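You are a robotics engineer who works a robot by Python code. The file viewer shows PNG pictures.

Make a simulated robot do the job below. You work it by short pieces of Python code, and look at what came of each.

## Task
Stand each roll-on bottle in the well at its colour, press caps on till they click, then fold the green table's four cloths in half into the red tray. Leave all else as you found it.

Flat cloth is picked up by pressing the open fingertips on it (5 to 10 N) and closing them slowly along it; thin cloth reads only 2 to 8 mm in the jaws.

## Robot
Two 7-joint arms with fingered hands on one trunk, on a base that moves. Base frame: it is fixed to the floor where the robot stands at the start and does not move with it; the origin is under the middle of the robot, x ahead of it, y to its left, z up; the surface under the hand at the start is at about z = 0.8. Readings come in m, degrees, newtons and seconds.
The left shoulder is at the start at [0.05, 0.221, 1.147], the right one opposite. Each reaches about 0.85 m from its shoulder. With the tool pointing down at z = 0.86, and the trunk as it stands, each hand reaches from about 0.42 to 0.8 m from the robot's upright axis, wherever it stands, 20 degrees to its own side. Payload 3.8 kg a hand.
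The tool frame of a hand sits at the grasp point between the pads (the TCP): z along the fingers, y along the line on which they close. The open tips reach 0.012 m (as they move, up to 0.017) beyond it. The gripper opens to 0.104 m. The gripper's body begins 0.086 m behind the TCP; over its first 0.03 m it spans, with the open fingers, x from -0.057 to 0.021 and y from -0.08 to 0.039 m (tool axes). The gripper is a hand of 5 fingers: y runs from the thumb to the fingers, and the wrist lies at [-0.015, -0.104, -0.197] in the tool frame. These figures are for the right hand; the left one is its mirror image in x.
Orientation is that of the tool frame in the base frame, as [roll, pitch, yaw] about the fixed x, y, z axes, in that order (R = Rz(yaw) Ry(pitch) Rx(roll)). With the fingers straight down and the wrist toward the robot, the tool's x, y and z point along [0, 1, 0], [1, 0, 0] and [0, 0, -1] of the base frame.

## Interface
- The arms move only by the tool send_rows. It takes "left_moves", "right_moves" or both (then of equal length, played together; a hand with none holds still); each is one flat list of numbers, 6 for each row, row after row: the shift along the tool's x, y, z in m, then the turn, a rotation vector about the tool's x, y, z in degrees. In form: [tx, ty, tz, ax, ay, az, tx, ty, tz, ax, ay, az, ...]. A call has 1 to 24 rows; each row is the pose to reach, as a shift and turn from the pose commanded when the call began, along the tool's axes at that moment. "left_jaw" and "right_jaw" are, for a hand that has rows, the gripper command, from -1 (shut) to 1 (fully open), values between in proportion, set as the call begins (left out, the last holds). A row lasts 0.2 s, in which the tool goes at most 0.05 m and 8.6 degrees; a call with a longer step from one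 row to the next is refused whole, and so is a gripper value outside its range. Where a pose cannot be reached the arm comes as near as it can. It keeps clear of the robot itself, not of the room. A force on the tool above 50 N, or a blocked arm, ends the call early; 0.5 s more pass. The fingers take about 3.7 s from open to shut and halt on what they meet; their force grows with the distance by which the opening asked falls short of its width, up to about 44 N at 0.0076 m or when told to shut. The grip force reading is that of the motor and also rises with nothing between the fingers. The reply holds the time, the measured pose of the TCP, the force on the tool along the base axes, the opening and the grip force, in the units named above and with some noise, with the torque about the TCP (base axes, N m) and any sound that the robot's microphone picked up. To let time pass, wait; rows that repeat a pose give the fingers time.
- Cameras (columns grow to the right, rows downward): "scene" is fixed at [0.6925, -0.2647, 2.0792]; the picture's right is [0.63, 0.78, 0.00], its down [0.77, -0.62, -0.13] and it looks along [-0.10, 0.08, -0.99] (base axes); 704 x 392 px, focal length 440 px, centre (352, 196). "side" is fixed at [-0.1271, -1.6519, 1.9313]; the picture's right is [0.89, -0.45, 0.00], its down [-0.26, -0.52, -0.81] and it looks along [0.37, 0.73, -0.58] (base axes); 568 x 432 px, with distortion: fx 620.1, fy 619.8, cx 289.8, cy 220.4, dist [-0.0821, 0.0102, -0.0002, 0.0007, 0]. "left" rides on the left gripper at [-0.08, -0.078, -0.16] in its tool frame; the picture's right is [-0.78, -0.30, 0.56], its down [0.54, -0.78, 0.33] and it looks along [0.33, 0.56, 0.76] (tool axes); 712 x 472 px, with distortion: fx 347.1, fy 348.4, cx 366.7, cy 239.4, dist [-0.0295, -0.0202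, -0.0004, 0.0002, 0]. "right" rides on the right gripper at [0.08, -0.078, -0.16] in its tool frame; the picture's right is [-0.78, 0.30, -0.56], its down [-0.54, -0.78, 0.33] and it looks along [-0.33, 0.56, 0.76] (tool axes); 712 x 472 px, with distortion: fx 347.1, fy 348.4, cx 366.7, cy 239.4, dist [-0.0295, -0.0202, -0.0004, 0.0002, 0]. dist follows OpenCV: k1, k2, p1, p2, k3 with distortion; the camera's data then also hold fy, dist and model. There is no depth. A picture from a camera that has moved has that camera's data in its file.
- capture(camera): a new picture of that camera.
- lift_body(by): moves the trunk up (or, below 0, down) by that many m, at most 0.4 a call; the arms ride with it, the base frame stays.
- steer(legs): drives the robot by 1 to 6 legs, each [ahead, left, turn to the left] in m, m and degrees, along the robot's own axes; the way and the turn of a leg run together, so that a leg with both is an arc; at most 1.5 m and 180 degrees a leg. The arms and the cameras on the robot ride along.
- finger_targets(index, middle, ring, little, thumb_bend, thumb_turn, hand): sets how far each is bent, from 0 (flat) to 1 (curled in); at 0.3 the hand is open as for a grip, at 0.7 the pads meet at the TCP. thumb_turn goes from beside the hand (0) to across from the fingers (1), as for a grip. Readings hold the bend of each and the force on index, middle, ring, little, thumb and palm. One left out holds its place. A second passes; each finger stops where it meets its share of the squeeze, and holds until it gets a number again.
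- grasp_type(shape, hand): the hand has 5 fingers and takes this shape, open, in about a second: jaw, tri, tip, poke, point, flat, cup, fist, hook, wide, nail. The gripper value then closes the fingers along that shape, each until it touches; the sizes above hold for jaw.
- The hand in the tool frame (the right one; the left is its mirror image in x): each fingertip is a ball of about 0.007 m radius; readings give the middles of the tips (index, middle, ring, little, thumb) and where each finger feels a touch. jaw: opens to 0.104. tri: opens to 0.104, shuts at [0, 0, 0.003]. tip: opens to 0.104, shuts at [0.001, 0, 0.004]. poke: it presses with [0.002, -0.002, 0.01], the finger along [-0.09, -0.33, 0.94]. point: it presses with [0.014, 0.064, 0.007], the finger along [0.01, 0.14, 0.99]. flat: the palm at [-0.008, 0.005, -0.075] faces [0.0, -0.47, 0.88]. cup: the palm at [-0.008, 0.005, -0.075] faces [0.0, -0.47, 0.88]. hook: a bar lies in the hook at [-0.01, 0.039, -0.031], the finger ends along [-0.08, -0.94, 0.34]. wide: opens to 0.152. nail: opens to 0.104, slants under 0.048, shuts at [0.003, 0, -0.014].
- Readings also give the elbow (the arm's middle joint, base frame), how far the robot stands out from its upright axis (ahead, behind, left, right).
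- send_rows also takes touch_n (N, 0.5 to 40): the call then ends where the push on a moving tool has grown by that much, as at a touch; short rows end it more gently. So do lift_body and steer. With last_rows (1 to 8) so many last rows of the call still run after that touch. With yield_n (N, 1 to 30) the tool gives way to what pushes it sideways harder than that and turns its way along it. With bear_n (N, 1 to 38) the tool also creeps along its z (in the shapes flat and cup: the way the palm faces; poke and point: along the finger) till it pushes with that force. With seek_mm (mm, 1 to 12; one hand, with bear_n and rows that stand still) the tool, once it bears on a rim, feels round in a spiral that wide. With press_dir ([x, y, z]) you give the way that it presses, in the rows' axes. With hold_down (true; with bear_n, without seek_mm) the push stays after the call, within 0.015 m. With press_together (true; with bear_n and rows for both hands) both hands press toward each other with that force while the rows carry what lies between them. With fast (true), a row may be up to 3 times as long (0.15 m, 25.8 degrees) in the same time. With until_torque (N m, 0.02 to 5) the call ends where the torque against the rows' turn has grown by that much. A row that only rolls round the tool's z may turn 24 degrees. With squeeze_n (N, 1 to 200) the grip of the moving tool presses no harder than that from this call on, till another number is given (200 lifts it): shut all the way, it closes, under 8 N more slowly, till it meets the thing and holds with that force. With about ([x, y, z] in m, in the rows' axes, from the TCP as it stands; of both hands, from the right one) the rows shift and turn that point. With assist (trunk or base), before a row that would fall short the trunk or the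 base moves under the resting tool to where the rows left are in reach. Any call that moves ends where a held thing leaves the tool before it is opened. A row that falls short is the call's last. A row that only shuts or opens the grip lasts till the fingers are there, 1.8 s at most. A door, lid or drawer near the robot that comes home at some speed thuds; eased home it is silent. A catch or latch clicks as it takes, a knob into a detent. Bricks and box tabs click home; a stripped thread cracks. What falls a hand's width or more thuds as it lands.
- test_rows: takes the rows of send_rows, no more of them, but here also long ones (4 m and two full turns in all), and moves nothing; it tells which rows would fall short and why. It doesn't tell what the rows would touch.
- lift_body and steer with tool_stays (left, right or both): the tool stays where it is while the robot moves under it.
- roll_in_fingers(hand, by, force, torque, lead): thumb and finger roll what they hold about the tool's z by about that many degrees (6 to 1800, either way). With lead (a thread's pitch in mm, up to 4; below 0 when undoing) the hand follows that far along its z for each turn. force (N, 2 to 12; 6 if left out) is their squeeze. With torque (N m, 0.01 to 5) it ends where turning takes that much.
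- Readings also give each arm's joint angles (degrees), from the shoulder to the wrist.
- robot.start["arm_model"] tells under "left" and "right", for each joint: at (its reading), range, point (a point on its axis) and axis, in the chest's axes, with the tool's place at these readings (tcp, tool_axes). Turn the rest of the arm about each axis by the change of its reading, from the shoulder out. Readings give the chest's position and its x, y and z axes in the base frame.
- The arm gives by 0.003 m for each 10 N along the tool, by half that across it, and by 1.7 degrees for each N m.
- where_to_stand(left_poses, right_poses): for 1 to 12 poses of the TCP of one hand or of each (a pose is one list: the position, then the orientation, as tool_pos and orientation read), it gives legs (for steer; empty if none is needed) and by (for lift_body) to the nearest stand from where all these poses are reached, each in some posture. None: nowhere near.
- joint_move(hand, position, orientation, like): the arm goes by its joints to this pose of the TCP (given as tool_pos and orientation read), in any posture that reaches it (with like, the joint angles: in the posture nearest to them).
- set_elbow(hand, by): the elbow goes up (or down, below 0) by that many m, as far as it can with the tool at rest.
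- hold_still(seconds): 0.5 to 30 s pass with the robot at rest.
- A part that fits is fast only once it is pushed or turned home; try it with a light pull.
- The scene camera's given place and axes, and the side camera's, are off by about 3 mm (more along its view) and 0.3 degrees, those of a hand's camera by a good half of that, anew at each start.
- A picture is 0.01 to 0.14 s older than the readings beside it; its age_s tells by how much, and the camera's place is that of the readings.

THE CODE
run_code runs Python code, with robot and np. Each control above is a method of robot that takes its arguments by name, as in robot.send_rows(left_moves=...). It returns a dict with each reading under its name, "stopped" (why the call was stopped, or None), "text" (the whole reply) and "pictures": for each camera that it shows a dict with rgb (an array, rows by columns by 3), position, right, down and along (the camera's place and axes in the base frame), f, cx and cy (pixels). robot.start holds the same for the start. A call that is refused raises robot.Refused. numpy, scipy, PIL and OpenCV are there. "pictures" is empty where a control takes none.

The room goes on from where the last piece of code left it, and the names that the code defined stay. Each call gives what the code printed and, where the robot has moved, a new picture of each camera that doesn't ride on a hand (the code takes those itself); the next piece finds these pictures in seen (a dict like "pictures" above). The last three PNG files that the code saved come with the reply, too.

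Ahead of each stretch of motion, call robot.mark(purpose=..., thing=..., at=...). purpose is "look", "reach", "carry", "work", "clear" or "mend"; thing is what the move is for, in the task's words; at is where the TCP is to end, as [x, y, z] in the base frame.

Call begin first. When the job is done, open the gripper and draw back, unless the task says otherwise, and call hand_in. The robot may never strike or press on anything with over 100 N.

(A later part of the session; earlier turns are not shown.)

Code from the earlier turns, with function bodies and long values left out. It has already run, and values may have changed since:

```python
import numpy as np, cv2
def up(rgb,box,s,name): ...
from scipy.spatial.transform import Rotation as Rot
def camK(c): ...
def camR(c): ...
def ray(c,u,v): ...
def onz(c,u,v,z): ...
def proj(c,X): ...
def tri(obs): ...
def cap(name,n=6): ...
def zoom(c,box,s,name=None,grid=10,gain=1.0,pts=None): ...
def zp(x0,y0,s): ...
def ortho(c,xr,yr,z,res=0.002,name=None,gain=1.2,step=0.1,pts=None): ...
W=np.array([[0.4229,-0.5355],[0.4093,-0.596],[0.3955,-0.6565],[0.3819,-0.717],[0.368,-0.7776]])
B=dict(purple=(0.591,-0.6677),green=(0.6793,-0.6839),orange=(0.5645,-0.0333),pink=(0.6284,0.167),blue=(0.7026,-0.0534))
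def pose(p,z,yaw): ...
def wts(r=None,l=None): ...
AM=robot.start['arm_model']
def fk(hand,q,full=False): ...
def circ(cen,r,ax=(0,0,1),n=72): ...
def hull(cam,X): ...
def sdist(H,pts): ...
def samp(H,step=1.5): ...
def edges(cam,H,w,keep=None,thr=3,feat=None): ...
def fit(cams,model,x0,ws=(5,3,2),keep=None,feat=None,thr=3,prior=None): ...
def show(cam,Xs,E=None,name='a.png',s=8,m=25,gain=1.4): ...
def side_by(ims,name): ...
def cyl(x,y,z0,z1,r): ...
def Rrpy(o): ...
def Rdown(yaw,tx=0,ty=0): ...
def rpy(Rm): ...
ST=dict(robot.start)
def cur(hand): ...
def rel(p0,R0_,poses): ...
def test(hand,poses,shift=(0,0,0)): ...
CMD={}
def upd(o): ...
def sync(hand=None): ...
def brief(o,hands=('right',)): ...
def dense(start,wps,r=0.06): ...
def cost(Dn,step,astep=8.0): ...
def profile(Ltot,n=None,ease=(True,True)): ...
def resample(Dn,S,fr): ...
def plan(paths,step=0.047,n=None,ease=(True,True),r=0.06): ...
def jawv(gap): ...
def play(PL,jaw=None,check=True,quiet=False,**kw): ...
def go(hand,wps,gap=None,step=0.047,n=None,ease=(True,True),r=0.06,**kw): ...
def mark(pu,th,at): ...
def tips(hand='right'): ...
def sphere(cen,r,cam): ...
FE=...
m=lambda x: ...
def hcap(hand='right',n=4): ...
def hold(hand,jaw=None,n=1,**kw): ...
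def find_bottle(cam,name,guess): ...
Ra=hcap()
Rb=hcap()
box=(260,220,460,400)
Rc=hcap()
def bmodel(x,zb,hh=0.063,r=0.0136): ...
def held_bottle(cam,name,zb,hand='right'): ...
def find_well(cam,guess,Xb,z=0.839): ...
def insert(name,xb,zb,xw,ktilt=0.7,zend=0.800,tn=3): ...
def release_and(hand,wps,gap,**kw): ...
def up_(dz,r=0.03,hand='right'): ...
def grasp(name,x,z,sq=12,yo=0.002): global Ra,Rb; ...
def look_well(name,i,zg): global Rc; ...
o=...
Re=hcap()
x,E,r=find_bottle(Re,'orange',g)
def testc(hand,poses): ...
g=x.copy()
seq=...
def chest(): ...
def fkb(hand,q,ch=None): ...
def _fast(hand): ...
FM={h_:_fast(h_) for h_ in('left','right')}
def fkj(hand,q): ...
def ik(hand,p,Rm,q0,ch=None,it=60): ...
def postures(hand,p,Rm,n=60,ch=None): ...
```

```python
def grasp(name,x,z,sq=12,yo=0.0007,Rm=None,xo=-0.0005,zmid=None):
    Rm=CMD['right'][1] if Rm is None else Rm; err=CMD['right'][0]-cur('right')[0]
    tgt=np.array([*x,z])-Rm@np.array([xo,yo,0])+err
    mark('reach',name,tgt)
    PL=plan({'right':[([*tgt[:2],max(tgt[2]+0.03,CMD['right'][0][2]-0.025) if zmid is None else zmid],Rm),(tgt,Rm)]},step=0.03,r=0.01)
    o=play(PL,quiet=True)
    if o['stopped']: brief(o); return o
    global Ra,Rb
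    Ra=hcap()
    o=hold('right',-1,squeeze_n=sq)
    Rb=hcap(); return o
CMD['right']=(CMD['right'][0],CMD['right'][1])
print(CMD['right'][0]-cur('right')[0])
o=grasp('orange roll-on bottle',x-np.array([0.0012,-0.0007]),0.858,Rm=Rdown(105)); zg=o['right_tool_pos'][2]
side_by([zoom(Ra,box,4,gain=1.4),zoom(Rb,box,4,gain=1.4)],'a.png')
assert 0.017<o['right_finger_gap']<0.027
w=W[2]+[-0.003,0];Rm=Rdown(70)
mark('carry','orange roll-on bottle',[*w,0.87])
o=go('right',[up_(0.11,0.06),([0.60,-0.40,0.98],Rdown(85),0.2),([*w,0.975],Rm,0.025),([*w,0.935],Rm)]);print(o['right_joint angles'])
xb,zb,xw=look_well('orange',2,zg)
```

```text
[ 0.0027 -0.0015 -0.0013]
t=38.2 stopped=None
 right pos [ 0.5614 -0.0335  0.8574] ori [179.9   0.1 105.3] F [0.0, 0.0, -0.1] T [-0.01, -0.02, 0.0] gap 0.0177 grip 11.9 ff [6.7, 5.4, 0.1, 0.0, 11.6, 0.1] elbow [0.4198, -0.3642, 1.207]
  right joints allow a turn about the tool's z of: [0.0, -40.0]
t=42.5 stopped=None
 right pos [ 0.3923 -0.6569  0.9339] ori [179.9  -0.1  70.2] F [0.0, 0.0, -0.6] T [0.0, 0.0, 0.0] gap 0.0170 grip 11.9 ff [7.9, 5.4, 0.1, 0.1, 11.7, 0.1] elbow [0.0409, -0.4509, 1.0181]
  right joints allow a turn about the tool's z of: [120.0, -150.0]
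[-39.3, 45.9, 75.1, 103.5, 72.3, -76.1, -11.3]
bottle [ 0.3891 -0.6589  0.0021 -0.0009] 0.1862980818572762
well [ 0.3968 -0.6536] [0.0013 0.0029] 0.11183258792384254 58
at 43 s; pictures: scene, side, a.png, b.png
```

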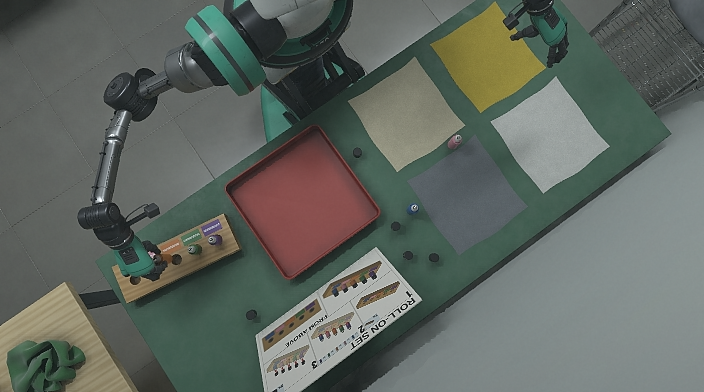

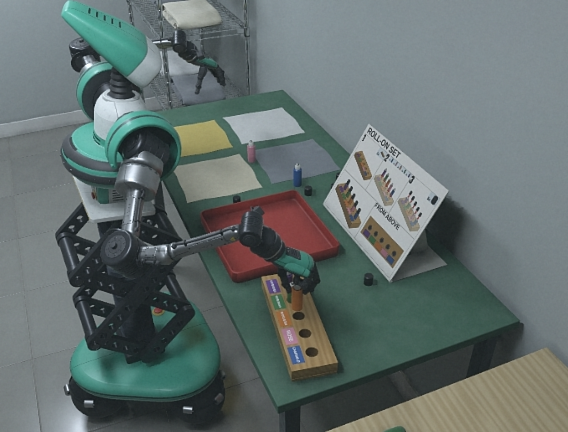

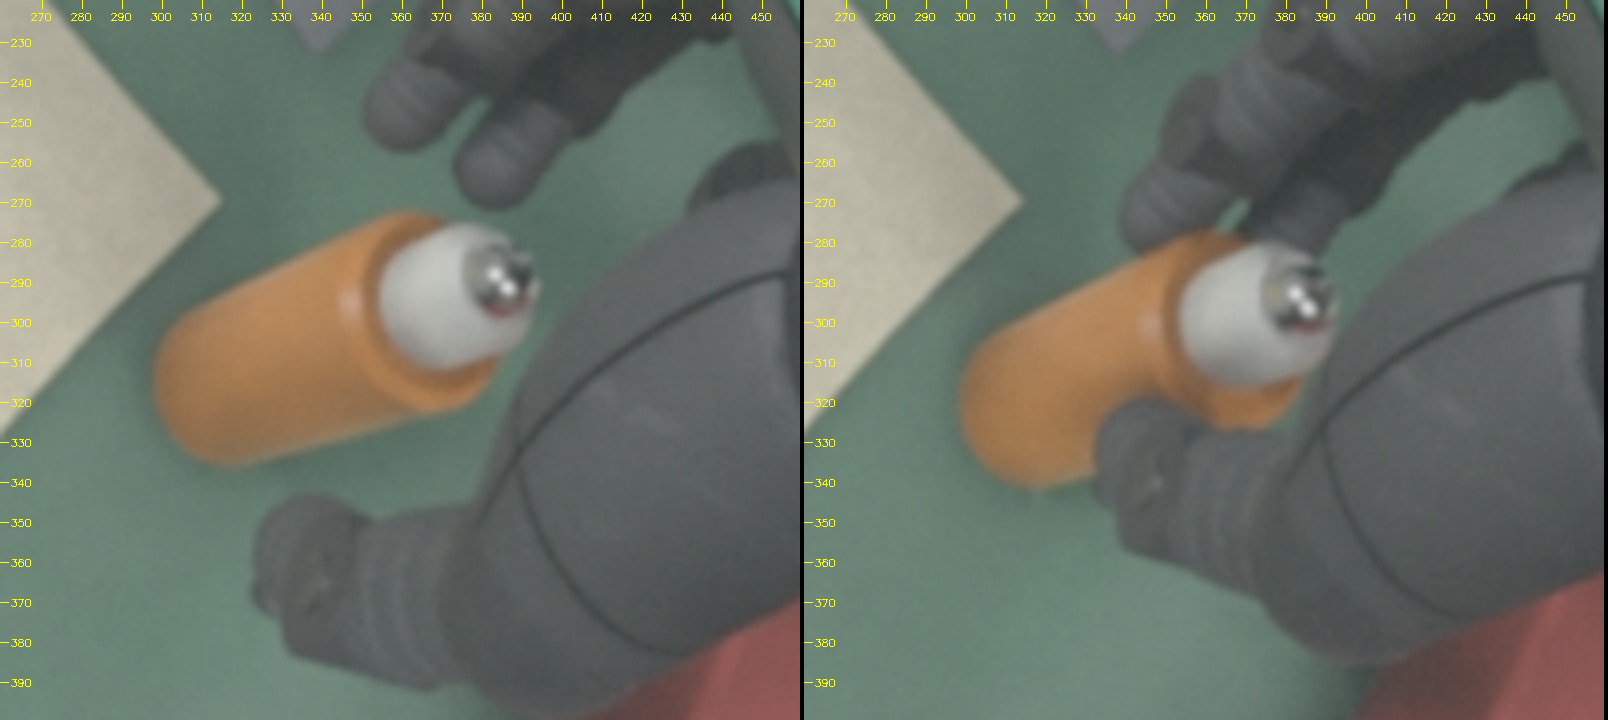

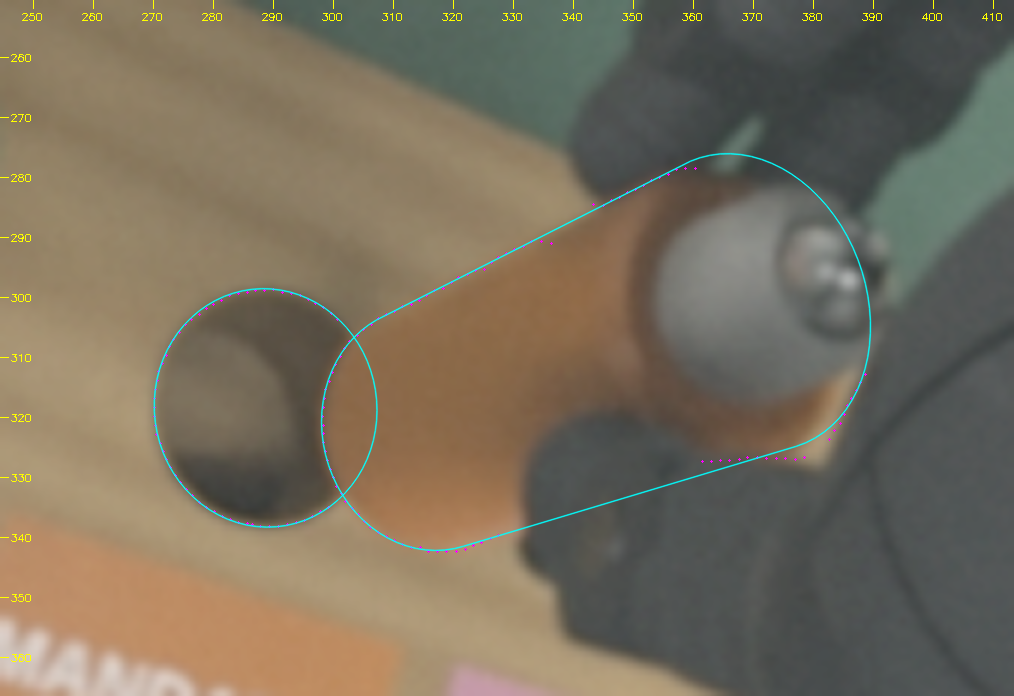

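```python
Dc=cap('side',6)
Hb=hull(Rc,bmodel(xb,zb))
x3,E3,r=fit([Rc],lambda x:circ(x,0.015),[*xw,0.839],ws=(2,2),keep=lambda e,n:sdist(Hb,e[None])[0]>3,feat=lambda I:-I.mean(-1));print(x3,r)
v0=proj(Dc,[*xb[:2],zb+0.045])[0][1]
xs,Es,r=fit([Dc],lambda x:bmodel([x[0],x[1],0,0],zb),xb[:2]+[0.002,0.001],ws=(3,2),feat=FE['orange'],keep=lambda e,n:e[1]>v0,thr=2);print('side',xs,r)
show(Dc,[bmodel([*xs,0,0],zb),circ([*W[2],0.839],0.015)],Es[0],'a.png',s=14,m=15)
dv=xw-xb[:2]; ds=np.array([0.3958,-0.6568])-xs; print(dv,ds,dv@[0.89,-0.45],ds@[0.89,-0.45])
```

```text
[ 0.3971 -0.6542  0.8372] 0.06653777517509638
side [ 0.3867 -0.6634] 0.324154320981074
[0.0077 0.0052] [0.0091 0.0066] 0.004452839462800928 0.0051087421691654155
at 43 s; pictures: a.png
```

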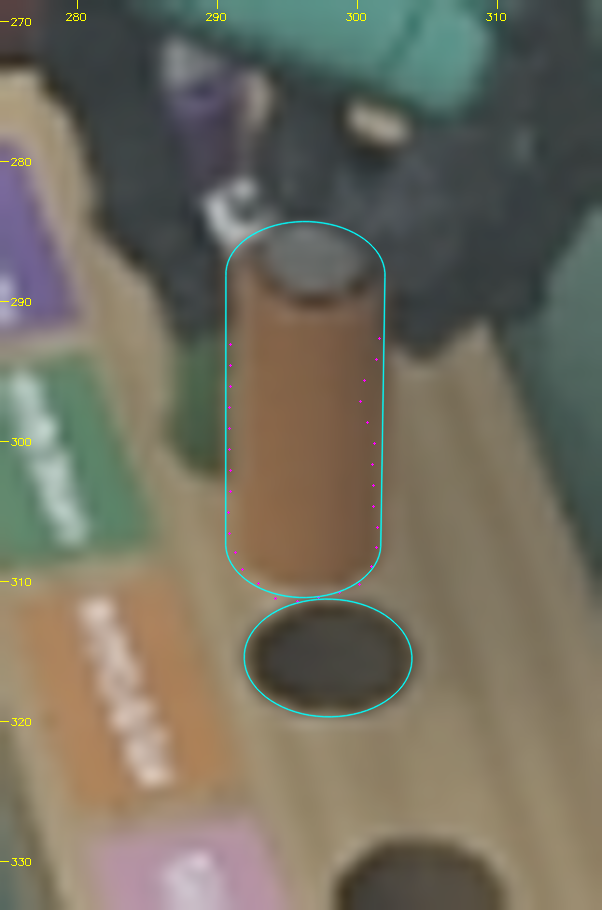

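```python
xb[2:]=0
o=insert('orange',xb,zb,xw+[0.0003,-0.0001],zend=0.804);print(o['right_joint angles'])
Rd=hcap();Dd=cap('side',4)
side_by([zoom(Rd,(250,220,450,400),4,gain=1.4),zoom(Dd,(250,230,330,340),6,gain=1.3)],'a.png')
for via in ([0.58,-0.36,0.97],[0.64,-0.42,0.96],[0.66,-0.5,0.95]):
  for yw in (105,125,140):
    print(via,yw,testc('right',[up_(0.09),(via,Rdown(80)),([0.64,-0.1,0.96],Rdown(100)),([*B['pink'],0.955],Rdown(yw)),([*B['pink'],0.858],Rdown(yw))]))
print('blue',testc('right',[up_(0.09),([0.6,-0.4,0.97],Rdown(80)),([*B['blue'],0.955],Rdown(105)),([*B['blue'],0.858],Rdown(105))]))
```

```text
t=45.9 stopped=stopped in row 9 (right hand): the force on the tool changed by as much as was asked; the commanded pose now lies on the row's line, as far along as the tool got
 right pos [ 0.4009 -0.6517  0.8709] ori [179.9  -0.1  70.2] F [0.1, 0.0, -0.6] T [0.0, 0.0, 0.0] gap 0.0173 grip 11.9 ff [8.0, 5.6, 0.1, 0.0, 11.8, 0.0] elbow [0.0359, -0.439, 1.0039]
  right joints allow a turn about the tool's z of: [180.0, -100.0]
foot z 0.8123999999999999
[-38.4, 42.8, 66.0, 102.3, 69.1, -67.4, -12.4]
[0.58, -0.36, 0.97] 105 every row is in reach
[0.58, -0.36, 0.97] 125 every row is in reach
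[0.58, -0.36, 0.97] 140 every row is in reach
[0.64, -0.42, 0.96] 105 every row is in reach
[0.64, -0.42, 0.96] 125 every row is in reach
[0.64, -0.42, 0.96] 140 every row is in reach
[0.66, -0.5, 0.95] 105 every row is in reach
[0.66, -0.5, 0.95] 125 every row is in reach
[0.66, -0.5, 0.95] 140 every row is in reach
blue every row is in reach
at 46 s; pictures: scene, side, a.png
```

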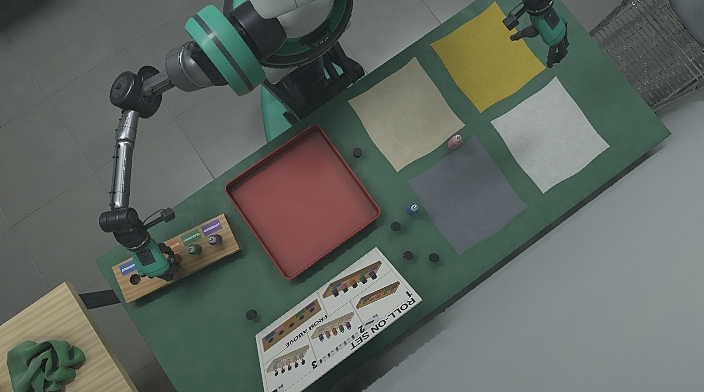

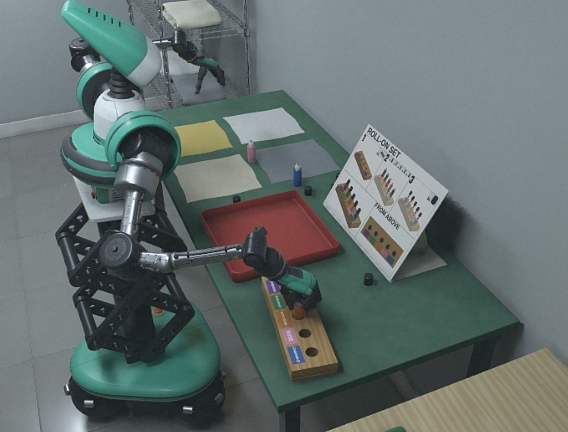

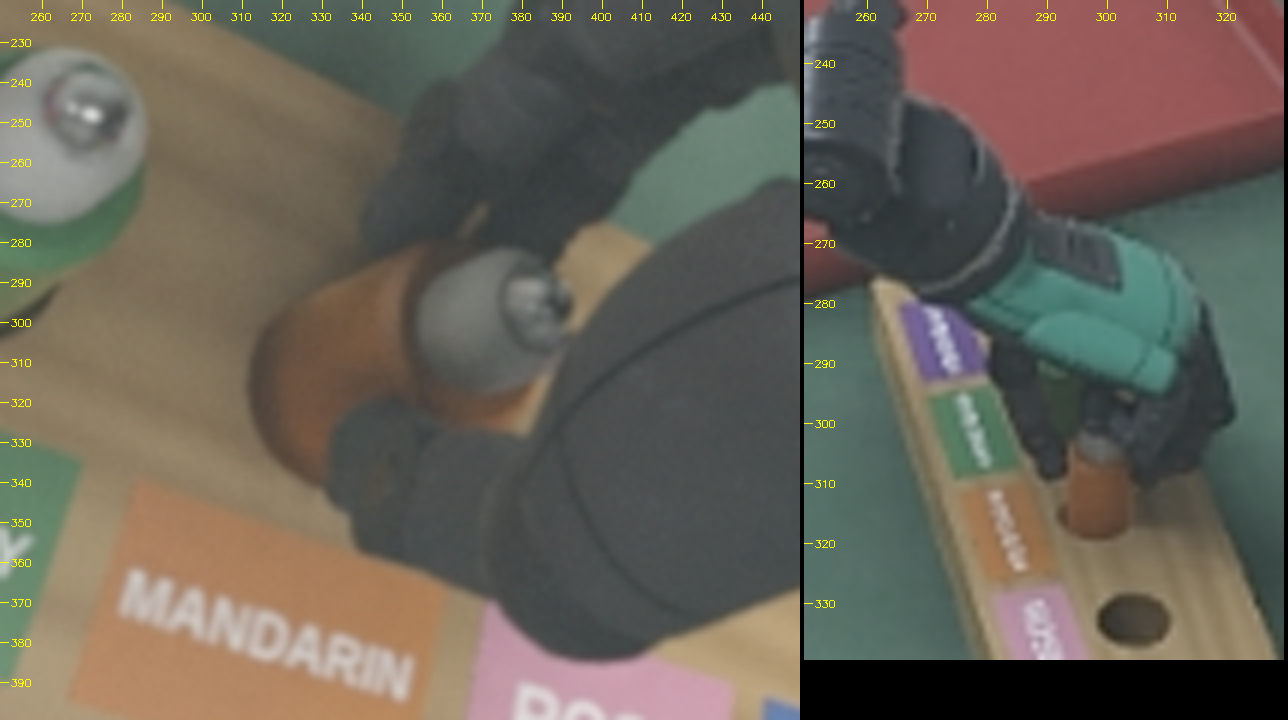

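```python
def sim(hand,q0,poses,k0=0.0,sub=4,qref=None):
    cp,ca=chest(); lim=np.array(AM[hand]['range']); mid=lim.mean(1) if qref is None else np.array(qref); q=np.array(q0,float); out=[]
    for p,Rm in poses:
        pc=ca.T@(p-cp);Rc_=ca.T@Rm
        for k in range(12):
            pp,RR,J,pts=fkj(hand,q); e=np.r_[pc-pp,0.2*Rot.from_matrix(Rc_@RR.T).as_rotvec()]
            J=J*np.r_[1,1,1,.2,.2,.2][:,None]; Jp=J.T@np.linalg.inv(J@J.T+1e-4*np.eye(6))
            dq=np.degrees(Jp@e)+(np.eye(7)-Jp@J)@(k0*(mid-q)); dq*=min(1,8/np.abs(dq).max())
            q=np.clip(q+dq,lim[:,0],lim[:,1])
        out.append((q.copy(),cp+ca@pts[3],np.linalg.norm(e)))
    return out
def mk(start,wps):
    Dn=dense(start,wps);S=cost(Dn,0.047);return resample(Dn,S,profile(S[-1]))
q0=[23.0,116.2,-11.1,132.5,86.1,-48.7,46.6]
p1=mk((np.array([0.552,-0.314,1.013]),Rdown(90)),[([0.575,-0.58,0.985],Rdown(68)),([*B['purple'],0.925],Rdown(60))])
p2=mk((np.array([0.563,-0.035,0.858]),Rdown(105)),[([0.563,-0.035,0.968],Rdown(105)),([0.60,-0.40,0.98],Rdown(85),0.2),([*W[2],0.975],Rdown(70),0.025),([*W[2],0.935],Rdown(70))])
for k0 in (0,0.005,0.02):
    a1=sim('right',q0,p1,k0)[-1]; a2=sim('right',[-64,145,66,124,57,-73,90],p2,k0)[-1]
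    print(k0,a1[1],'(0.189,-0.513,1.174)',a2[0].round(),a2[1],'(0.041,-0.451,1.018)')
p3=mk(CMD['right'],[up_(0.10),([0.62,-0.42,0.98],Rdown(80),0.2),([0.64,0.0,0.98],Rdown(105),0.1),([*B['pink'],0.96],Rdown(115),0.02),([*B['pink'],0.92],Rdown(115))])
for k0 in (0,0.005,0.02):
    print(k0)
    for q,e,er in sim('right',ST['right_joint angles'],p3,k0)[::2]: print('  ',q.round(),e.round(2),round(er,4))
```

```text
0 [ 0.1895 -0.5126  1.1756] (0.189,-0.513,1.174) [-45.  47.  76. 103.  75. -73. -10.] [ 0.034  -0.4555  1.0346] (0.041,-0.451,1.018)
0.005 [ 0.1875 -0.5135  1.1651] (0.189,-0.513,1.174) [-10.  40.  70. 103.  54. -94. -20.] [ 0.114  -0.4285  0.9477] (0.041,-0.451,1.018)
0.02 [ 0.1872 -0.5137  1.1628] (0.189,-0.513,1.174) [ 78. 129. -85. 103. 106. -39. -10.] [ 0.0194 -0.4662  1.2065] (0.041,-0.451,1.018)
0
   [-39.  44.  69. 103.  70. -71. -11.] [ 0.04 -0.44  1.01] 0.0
   [-39.  51.  76. 107.  73. -80.  -5.] [ 0.05 -0.46  1.03] 0.0
   [-38.  57.  69. 113.  70. -77.   8.] [ 0.08 -0.48  1.05] 0.0
   [-37.  68.  60. 116.  69. -73.  20.] [ 0.12 -0.5   1.08] 0.0
   [-37.  81.  53. 118.  69. -68.  33.] [ 0.17 -0.51  1.12] 0.0
   [-38.  96.  50. 120.  70. -63.  46.] [ 0.22 -0.51  1.17] 0.0
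   [-41. 112.  51. 121.  70. -59.  58.] [ 0.28 -0.48  1.22] 0.0
   [-45. 127.  54. 120.  71. -56.  67.] [ 0.34 -0.44  1.25] 0.0
   [-49. 142.  59. 115.  73. -55.  72.] [ 0.38 -0.38  1.27] 0.0
   [-62. 147.  73. 107.  69. -62.  72.] [ 0.42 -0.36  1.23] 0.0497
   [-66. 147.  79. 101.  66. -65.  72.] [ 0.42 -0.36  1.21] 0.1667
   [-66. 147.  77.  99.  63. -63.  76.] [ 0.42 -0.36  1.21] 0.2481
0.005
   [-36.  43.  69. 103.  69. -72. -12.] [ 0.04 -0.44  1.  ] 0.0
   [-30.  49.  73. 107.  68. -85.  -7.] [ 0.07 -0.46  1.01] 0.0
   [-23.  53.  61. 113.  64. -85.   4.] [ 0.1  -0.47  1.01] 0.0
   [-14.  61.  46. 116.  61. -83.  16.] [ 0.14 -0.49  1.03] 0.0
   [ -4.  72.  26. 118.  62. -78.  29.] [ 0.18 -0.5   1.07] 0.0
   [ -7. 107.  13. 120.  75. -52.  50.] [ 0.22 -0.5   1.23] 0.0
   [-21. 124.  25. 121.  77. -45.  63.] [ 0.28 -0.46  1.29] 0.0
   [-29. 138.  35. 120.  78. -43.  72.] [ 0.33 -0.4   1.32] 0.0
   [-39. 147.  48. 115.  78. -46.  75.] [ 0.37 -0.36  1.31] 0.0068
   [-58. 147.  69. 107.  71. -59.  73.] [ 0.41 -0.36  1.24] 0.0569
   [-66. 147.  78. 101.  66. -64.  73.] [ 0.42 -0.36  1.21] 0.1654
   [-66. 147.  77.  99.  63. -63.  76.] [ 0.42 -0.36  1.21] 0.2471
0.02
   [-29.  41.  68. 103.  65. -77. -14.] [ 0.06 -0.44  0.98] 0.0
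   [-13.  45.  69. 107.  58. -95. -12.] [ 0.11 -0.45  0.97] 0.0
   [ -1.  44.  54. 113.  52. -98.  -4.] [ 0.15 -0.44  0.95] 0.0
   [  7.  46.  38. 116.  48. -97.   6.] [ 0.19 -0.44  0.96] 0.0
   [ 15.  51.  21. 118.  48. -95.  17.] [ 0.22 -0.45  0.97] 0.0
   [ 28.  54.   0. 120.  48. -93.  28.] [ 0.26 -0.46  1.  ] 0.0
   [ 42.  49. -18. 121.  44. -96.  34.] [ 0.3  -0.43  1.  ] 0.0
   [  51.   38.  -30.  120.   39. -100.   38.] [ 0.35 -0.39  0.99] 0.0
   [  56.   25.  -39.  115.   32. -102.   38.] [ 0.39 -0.33  0.98] 0.0
   [  59.   11.  -44.  106.   26. -101.   37.] [ 0.41 -0.26  0.98] 0.0
   [ 61.  -2. -48.  95.  20. -98.  35.] [ 0.41 -0.19  0.99] 0.0
   [ 58. -10. -50.  85.  15. -91.  33.] [ 0.4  -0.15  0.98] 0.0
at 46 s; pictures: none, as the robot has not moved
```

```python
g=np.array([0.627,0.166])
wps=[up_(0.10),([0.62,-0.42,0.975],Rdown(80),0.2),([0.64,0.0,0.97],Rdown(105),0.1),([*g,0.955],Rdown(115),0.02),([*g,0.92],Rdown(115))]
PL=plan({'right':wps},step=0.0495);print(len(PL['right']))
print(testc('right',PL['right'][:24]))
print(testc('right',PL['right'][-24:]))
print(testc('right',PL['right'][1::2]+[([*g,0.858],Rdown(115))]))
```

```text
22
every row is in reach
every row is in reach
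every row is in reach
at 46 s; pictures: scene, side
```

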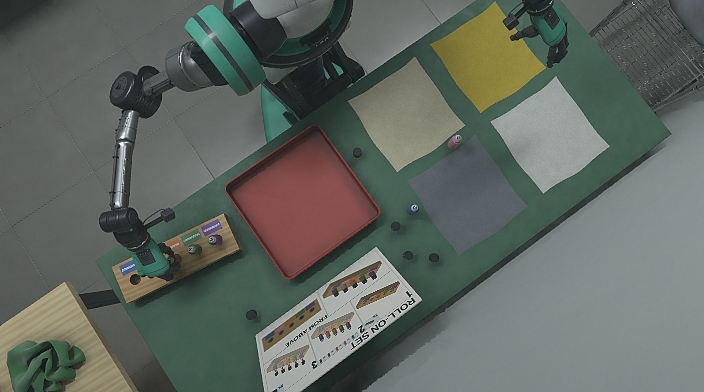

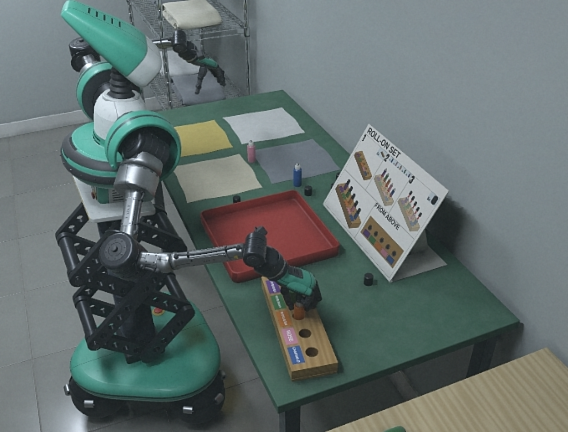

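```python
mark('reach','pink roll-on bottle',[*g,0.92])
o=release_and('right',wps,0.052,step=0.0495);print(o['right_joint angles'])
Re=hcap();x,E,r=find_bottle(Re,'pink',g);print(x,r,o['right_tool_pos'],CMD['right'][0])
show(Re,[cyl(*x,.8,.863,.0136)],E[0],'a.png',s=5,m=50)
print(testc('right',[([*x,0.858],Rdown(115)),([*x,0.96],Rdown(115)),([0.64,0.0,0.98],Rdown(105)),([0.62,-0.42,0.975],Rdown(80)),([*W[3],0.97],Rdown(70)),([*W[3],0.87],Rdown(70))]))
```

```text
t=52.6 stopped=None
 right pos [0.6259 0.1671 0.9197] ori [179.9   0.  114.8] F [0.0, -0.1, 0.0] T [0.02, -0.01, 0.01] gap 0.0522 grip 0.0 ff [0.0, 0.0, 0.0, 0.0, 0.0, 0.1] elbow [0.4379, -0.192, 1.0301]
  right joints allow a turn about the tool's z of: [60.0, -100.0]
[72.2, -0.3, -68.1, 85.9, 32.6, -83.6, 48.8]
[0.6296 0.1678] 0.20436140331312969 [0.6259, 0.1671, 0.9197] [0.627 0.166 0.92 ]
every row is in reach
at 53 s; pictures: scene, side, a.png
```

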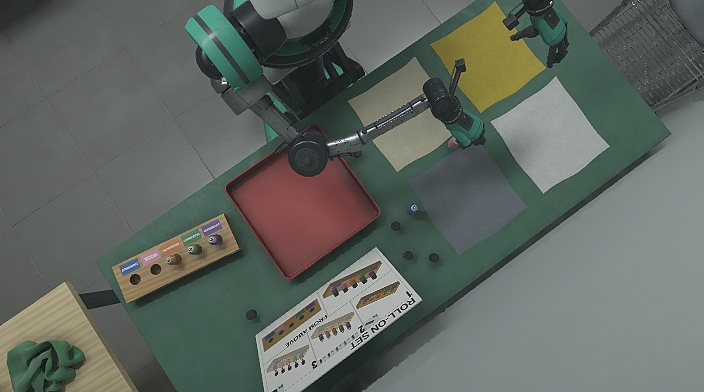

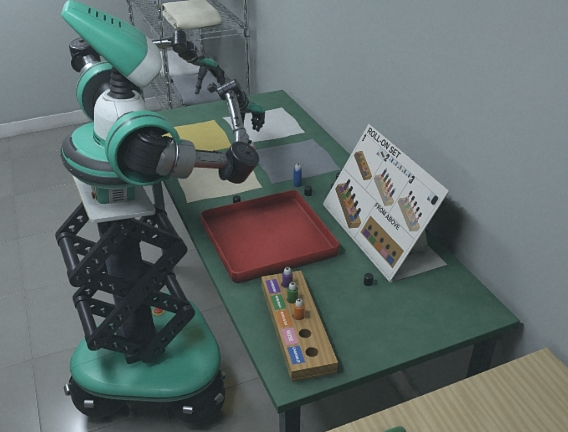

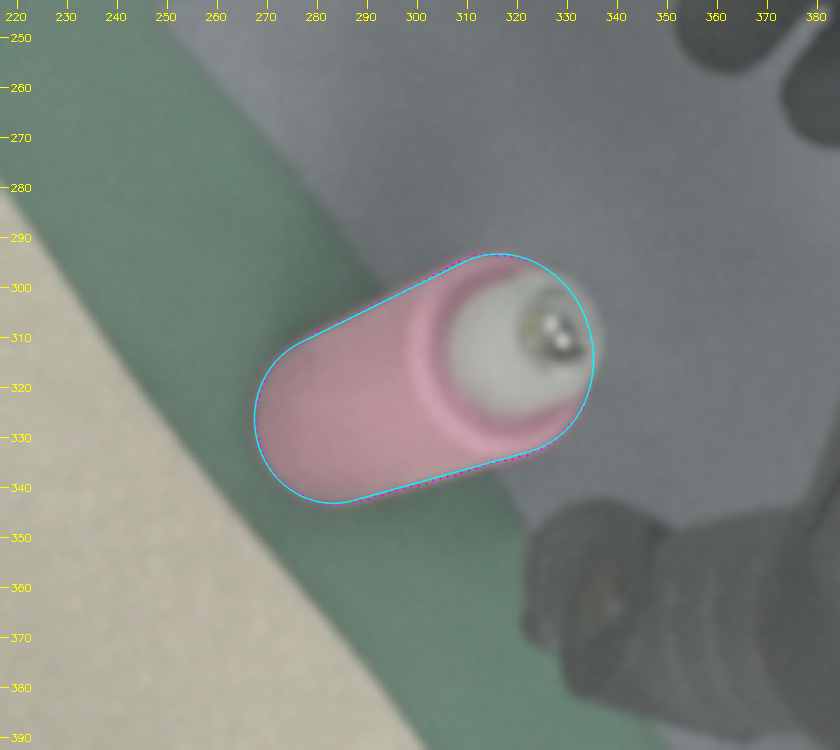

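```python
o=grasp('pink roll-on bottle',x,0.858,yo=0.0); zg=o['right_tool_pos'][2]
side_by([zoom(Ra,box,4,gain=1.4),zoom(Rb,box,4,gain=1.4)],'a.png')
assert 0.015<o['right_finger_gap']<0.027
w=W[3]+[-0.002,0];Rm=Rdown(70)
mark('carry','pink roll-on bottle',[*w,0.87])
o=go('right',[up_(0.11,0.07),([0.61,-0.44,0.98],Rdown(82),0.2),([*w,0.978],Rm,0.025),([*w,0.935],Rm)],step=0.0495);print(o['right_joint angles'])
xb,zb,xw=look_well('pink',3,zg)
def side_check(name,i,xb,zb,xw):
    Dc=cap('side',6); v0=proj(Dc,[*xb[:2],zb+0.045])[0][1]
    xs,Es,r=fit([Dc],lambda x:bmodel([x[0],x[1],0,0],zb),xb[:2]+W[i]-xw,ws=(3,2),feat=FE[name],keep=lambda e,n:e[1]>v0,thr=2)
    dv=xw-xb[:2]; ds=W[i]+[0.0003,-0.0004]-xs; print('hand',dv,'side',ds,'lateral',dv@[0.89,-0.45],ds@[0.89,-0.45])
side_check('pink',3,xb,zb,xw)
```

```text
t=55.8 stopped=None
 right pos [0.6299 0.1676 0.8575] ori [179.9  -0.1 114.8] F [0.2, -0.1, 0.2] T [0.02, 0.04, 0.01] gap 0.0195 grip 11.9 ff [6.3, 6.0, 0.0, 0.0, 11.5, 0.0] elbow [0.4251, -0.1947, 1.0042]
  right joints allow a turn about the tool's z of: [60.0, -90.0]
t=61.1 stopped=None
 right pos [ 0.3796 -0.7168  0.9342] ori [179.9   0.   69.8] F [0.1, -0.2, -0.8] T [0.01, 0.01, 0.02] gap 0.0190 grip 11.7 ff [6.6, 6.0, 0.0, 0.1, 11.8, 0.0] elbow [0.0429, -0.4769, 1.2129]
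  right joints allow a turn about the tool's z of: [30.0, -80.0]
[71.8, 125.1, -84.7, 88.6, 122.3, -39.7, -27.3]
bottle [ 0.3791 -0.716  -0.0003  0.0019] 0.17954856006707864
well [ 0.378  -0.7163] [-0.0039  0.0007] 0.0749713364509263 53
hand [-0.0011 -0.0003] side [-0.0006 -0.0011] lateral -0.000838437564155109 -3.817590755911033e-05
at 61 s; pictures: scene, side, a.png, b.png
```

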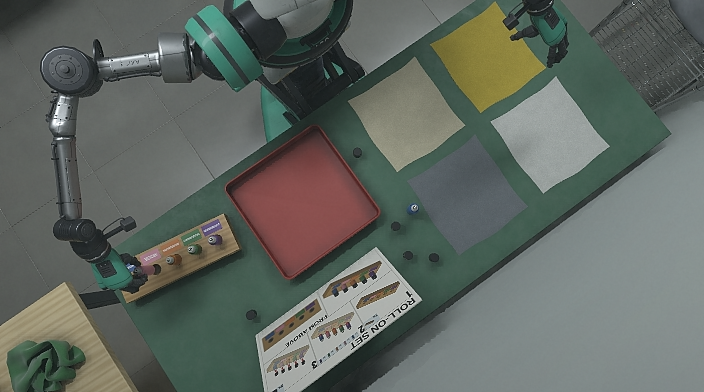

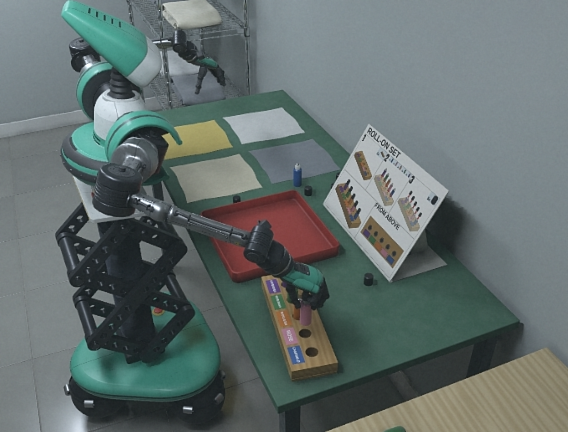

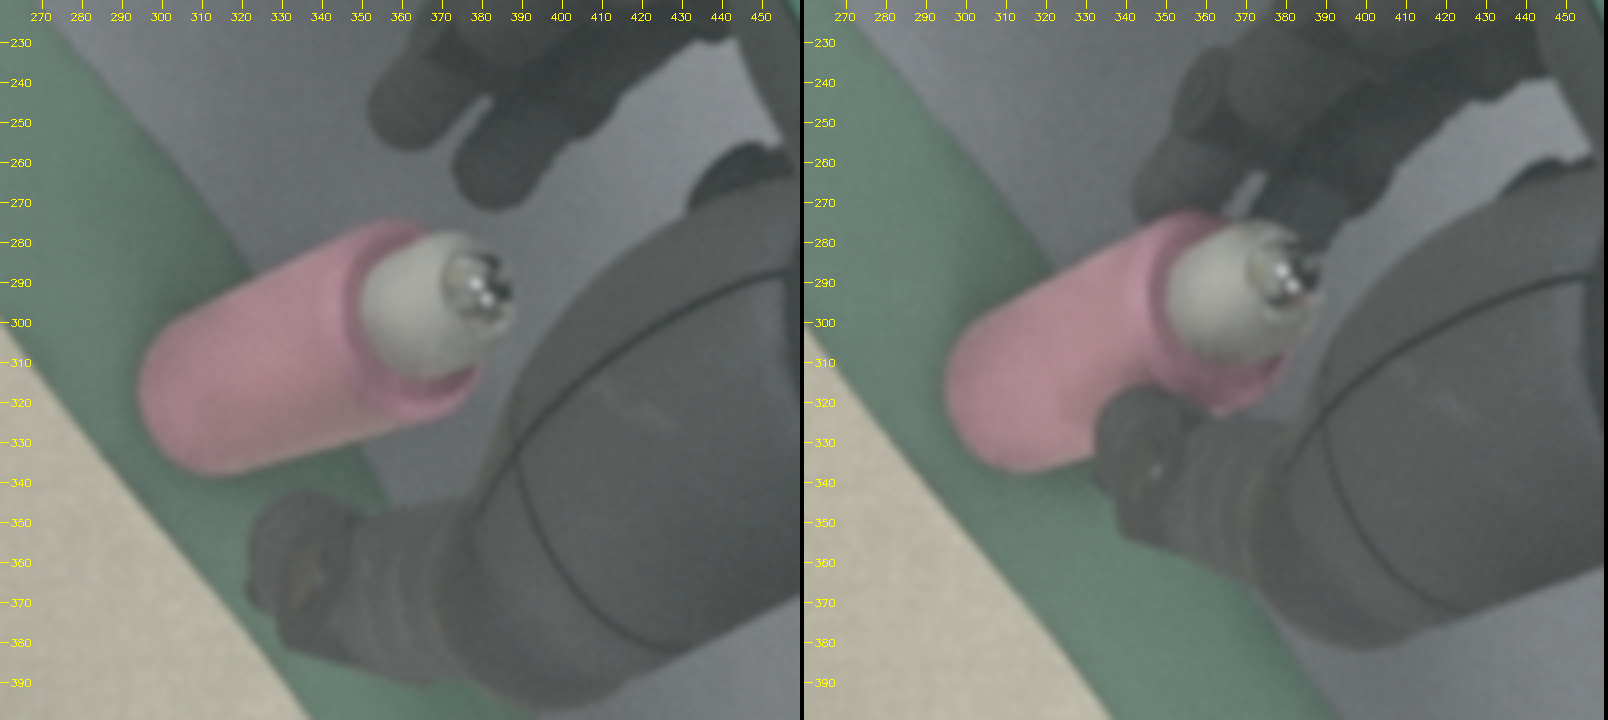

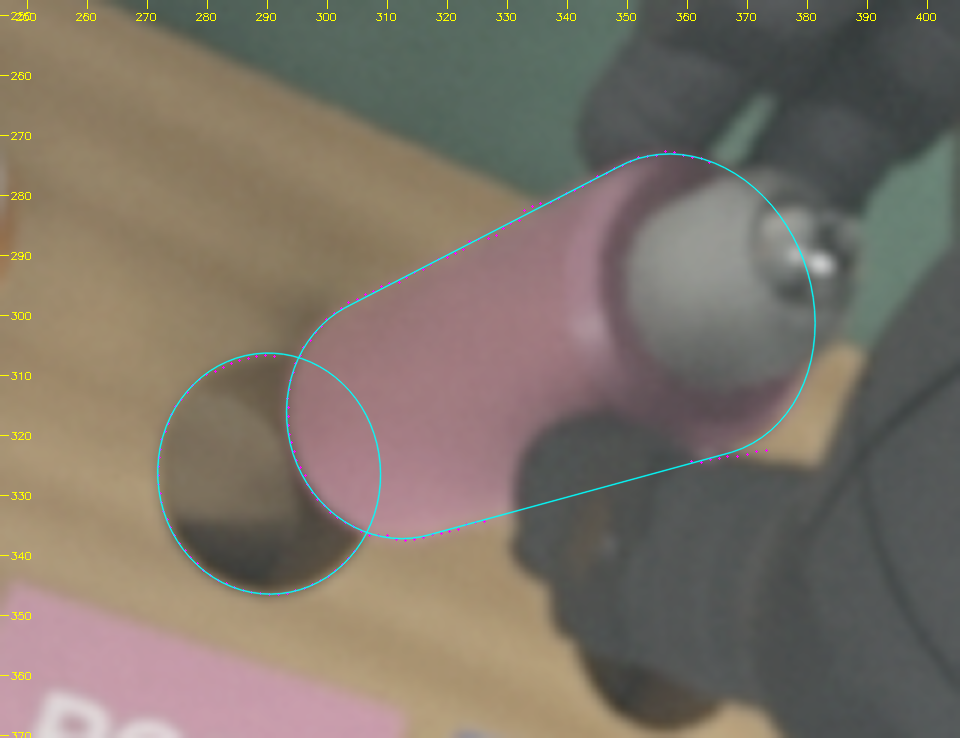

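```python
xb[2:]=0
o=insert('pink',xb,zb,xw+[0.0002,-0.0001],zend=0.804)
Rd=hcap();Dd=cap('side',4)
side_by([zoom(Rd,(250,220,450,400),4,gain=1.4),zoom(Dd,(260,250,340,360),6,gain=1.3)],'a.png')
assert o['stopped'] and o['right_tool_pos'][2]<0.874
g=np.array([0.702,-0.053])
wps=[up_(0.10),([0.61,-0.44,0.975],Rdown(80),0.2),([*g,0.955],Rdown(100),0.03),([*g,0.92],Rdown(100))]
mark('reach','blue roll-on bottle',[*g,0.92])
o=release_and('right',wps,0.052,step=0.0495);print(o['right_joint angles'])
Re=hcap();x,E,r=find_bottle(Re,'blue',g);print(x,r,o['right_tool_pos'],CMD['right'][0])
show(Re,[cyl(*x,.8,.863,.0136)],E[0],'b.png',s=5,m=50)
zoom(Re,(0,0,712,472),2,'c.png',grid=50,gain=1.3)
```

```text
t=64.3 stopped=stopped in row 9 (right hand): the force on the tool changed by as much as was asked; the commanded pose now lies on the row's line, as far along as the tool got
 right pos [ 0.3783 -0.7179  0.8704] ori [180.    0.1  69.8] F [0.3, 0.1, 0.1] T [0.01, 0.04, -0.01] gap 0.0195 grip 12.1 ff [6.2, 5.5, 0.0, 0.0, 11.7, 0.1] elbow [0.0529, -0.4858, 1.193]
  right joints allow a turn about the tool's z of: [10.0, -80.0]
foot z 0.8120999999999999
t=70.1 stopped=None
 right pos [ 0.6993 -0.0509  0.9205] ori [179.9  -0.1 100.2] F [0.1, 0.0, -0.1] T [0.01, 0.01, 0.02] gap 0.0517 grip 0.0 ff [0.0, 0.0, 0.1, 0.1, 0.0, 0.0] elbow [0.4068, -0.3309, 1.0129]
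  right joints allow a turn about the tool's z of: [120.0, -120.0]
[64.9, 26.8, -54.0, 98.5, 35.7, -84.3, 43.1]
[ 0.7021 -0.0527] 0.18181859536088746 [0.6993, -0.0509, 0.9205] [ 0.702 -0.053  0.92 ]
at 70 s; pictures: scene, side, a.png, b.png, c.png
```

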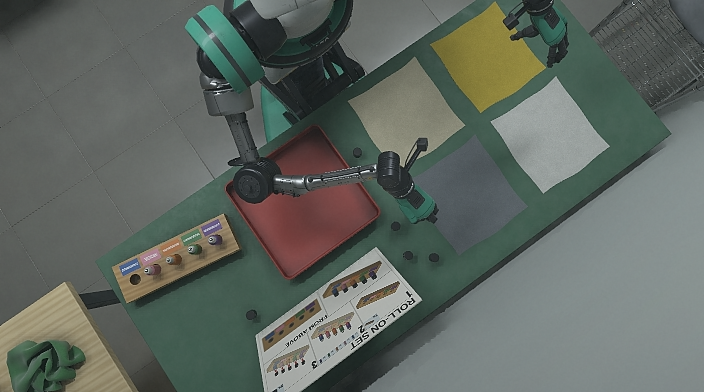

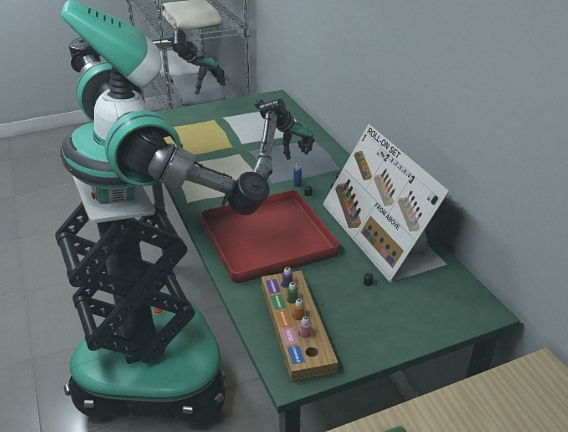

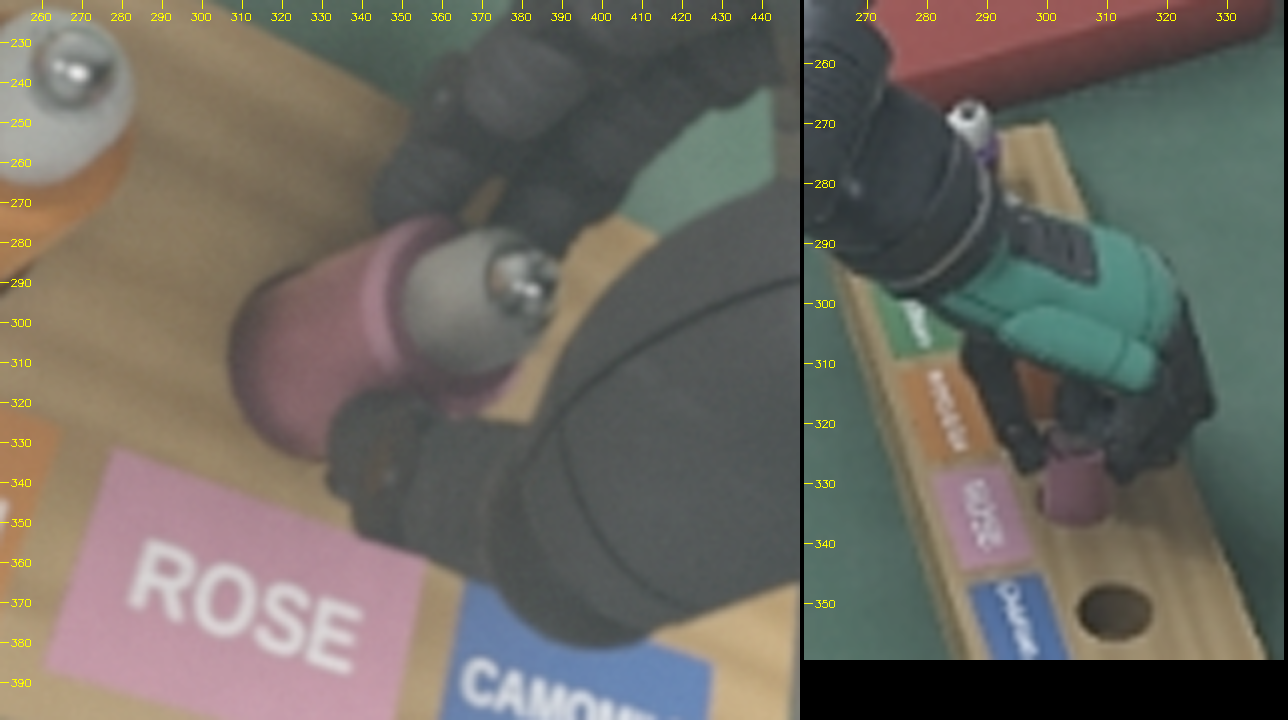

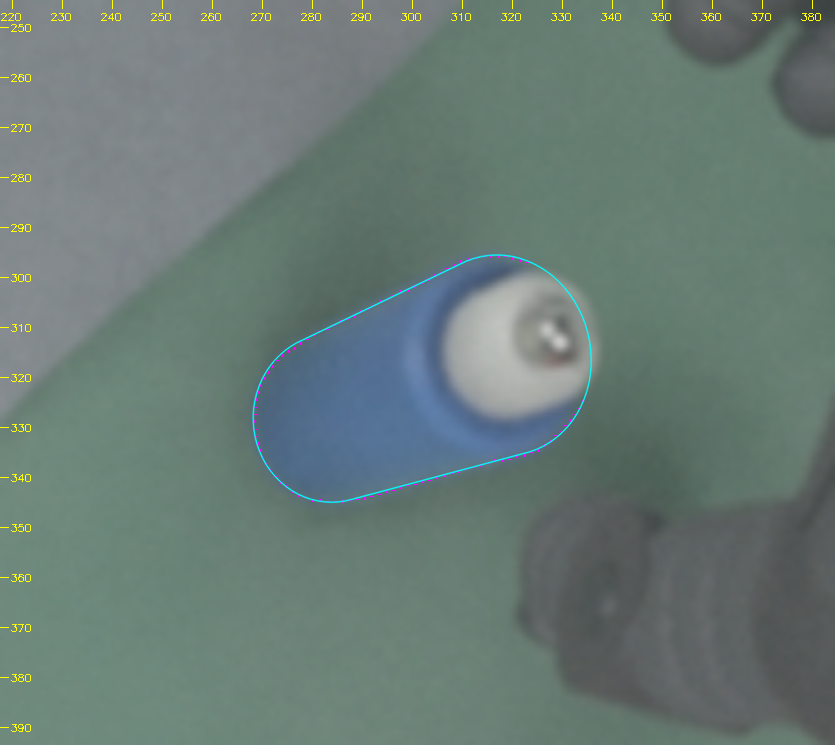

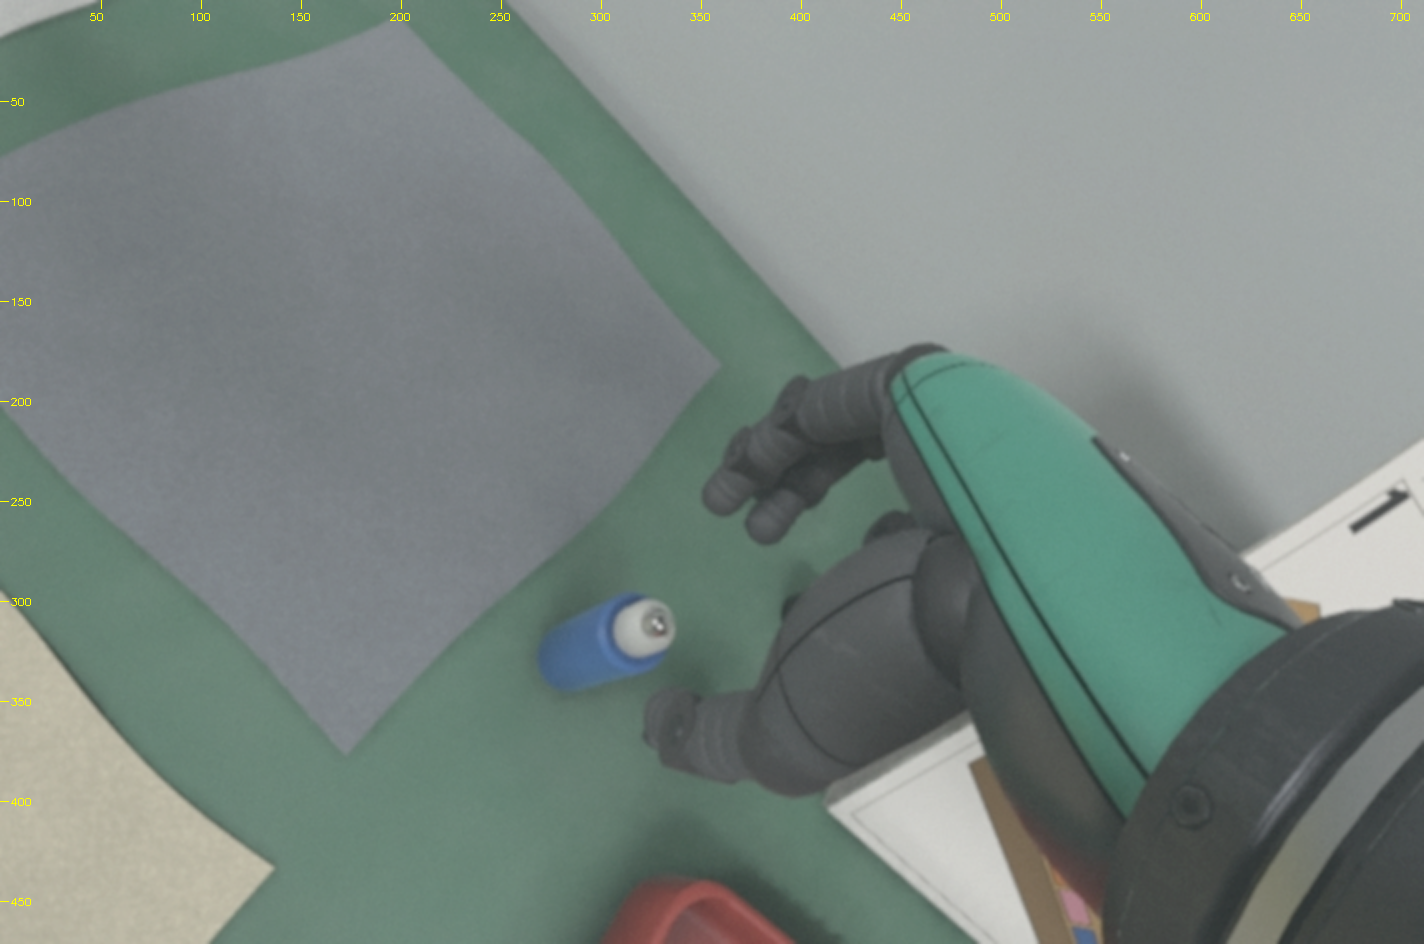

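```python
o=grasp('blue roll-on bottle',x,0.858,yo=0.0005); zg=o['right_tool_pos'][2]
side_by([zoom(Ra,box,4,gain=1.4),zoom(Rb,box,4,gain=1.4)],'a.png')
assert 0.015<o['right_finger_gap']<0.027
w=W[4]+[-0.003,0];Rm=Rdown(62)
mark('carry','blue roll-on bottle',[*w,0.87])
o=go('right',[up_(0.10,0.07),([0.58,-0.46,0.98],Rdown(80),0.2),([*w,0.978],Rm,0.025),([*w,0.935],Rm)],step=0.0495);print(o['right_joint angles'])
xb,zb,xw=look_well('blue',4,zg)
side_check('blue',4,xb,zb,xw)
```

```text
t=73.5 stopped=None
 right pos [ 0.7021 -0.0523  0.8581] ori [179.9  -0.2 100.2] F [0.2, 0.0, -0.2] T [0.02, 0.03, 0.02] gap 0.0190 grip 12.1 ff [6.0, 5.7, 0.0, 0.1, 11.7, 0.0] elbow [0.3921, -0.3319, 0.9901]
  right joints allow a turn about the tool's z of: [70.0, -110.0]
t=78.1 stopped=None
 right pos [ 0.3649 -0.777   0.9347] ori [-179.9    0.    62.3] F [0.1, 0.0, -0.8] T [0.0, 0.0, 0.01] gap 0.0187 grip 11.6 ff [5.9, 5.6, 0.0, 0.0, 11.5, 0.0] elbow [0.0659, -0.49, 1.2021]
  right joints allow a turn about the tool's z of: [150.0, -50.0]
[71.6, 119.5, -85.1, 74.5, 124.4, -42.0, -27.9]
bottle [ 0.3632 -0.7779  0.      0.0023] 0.15467059505195335
well [ 0.3634 -0.7765] [-0.0046  0.0011] 0.10432961442549238 55
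hand [0.0002 0.0014] side [-0.0003  0.0007] lateral -0.000472222683329801 -0.0005560852594445397
at 78 s; pictures: scene, side, a.png, b.png
```

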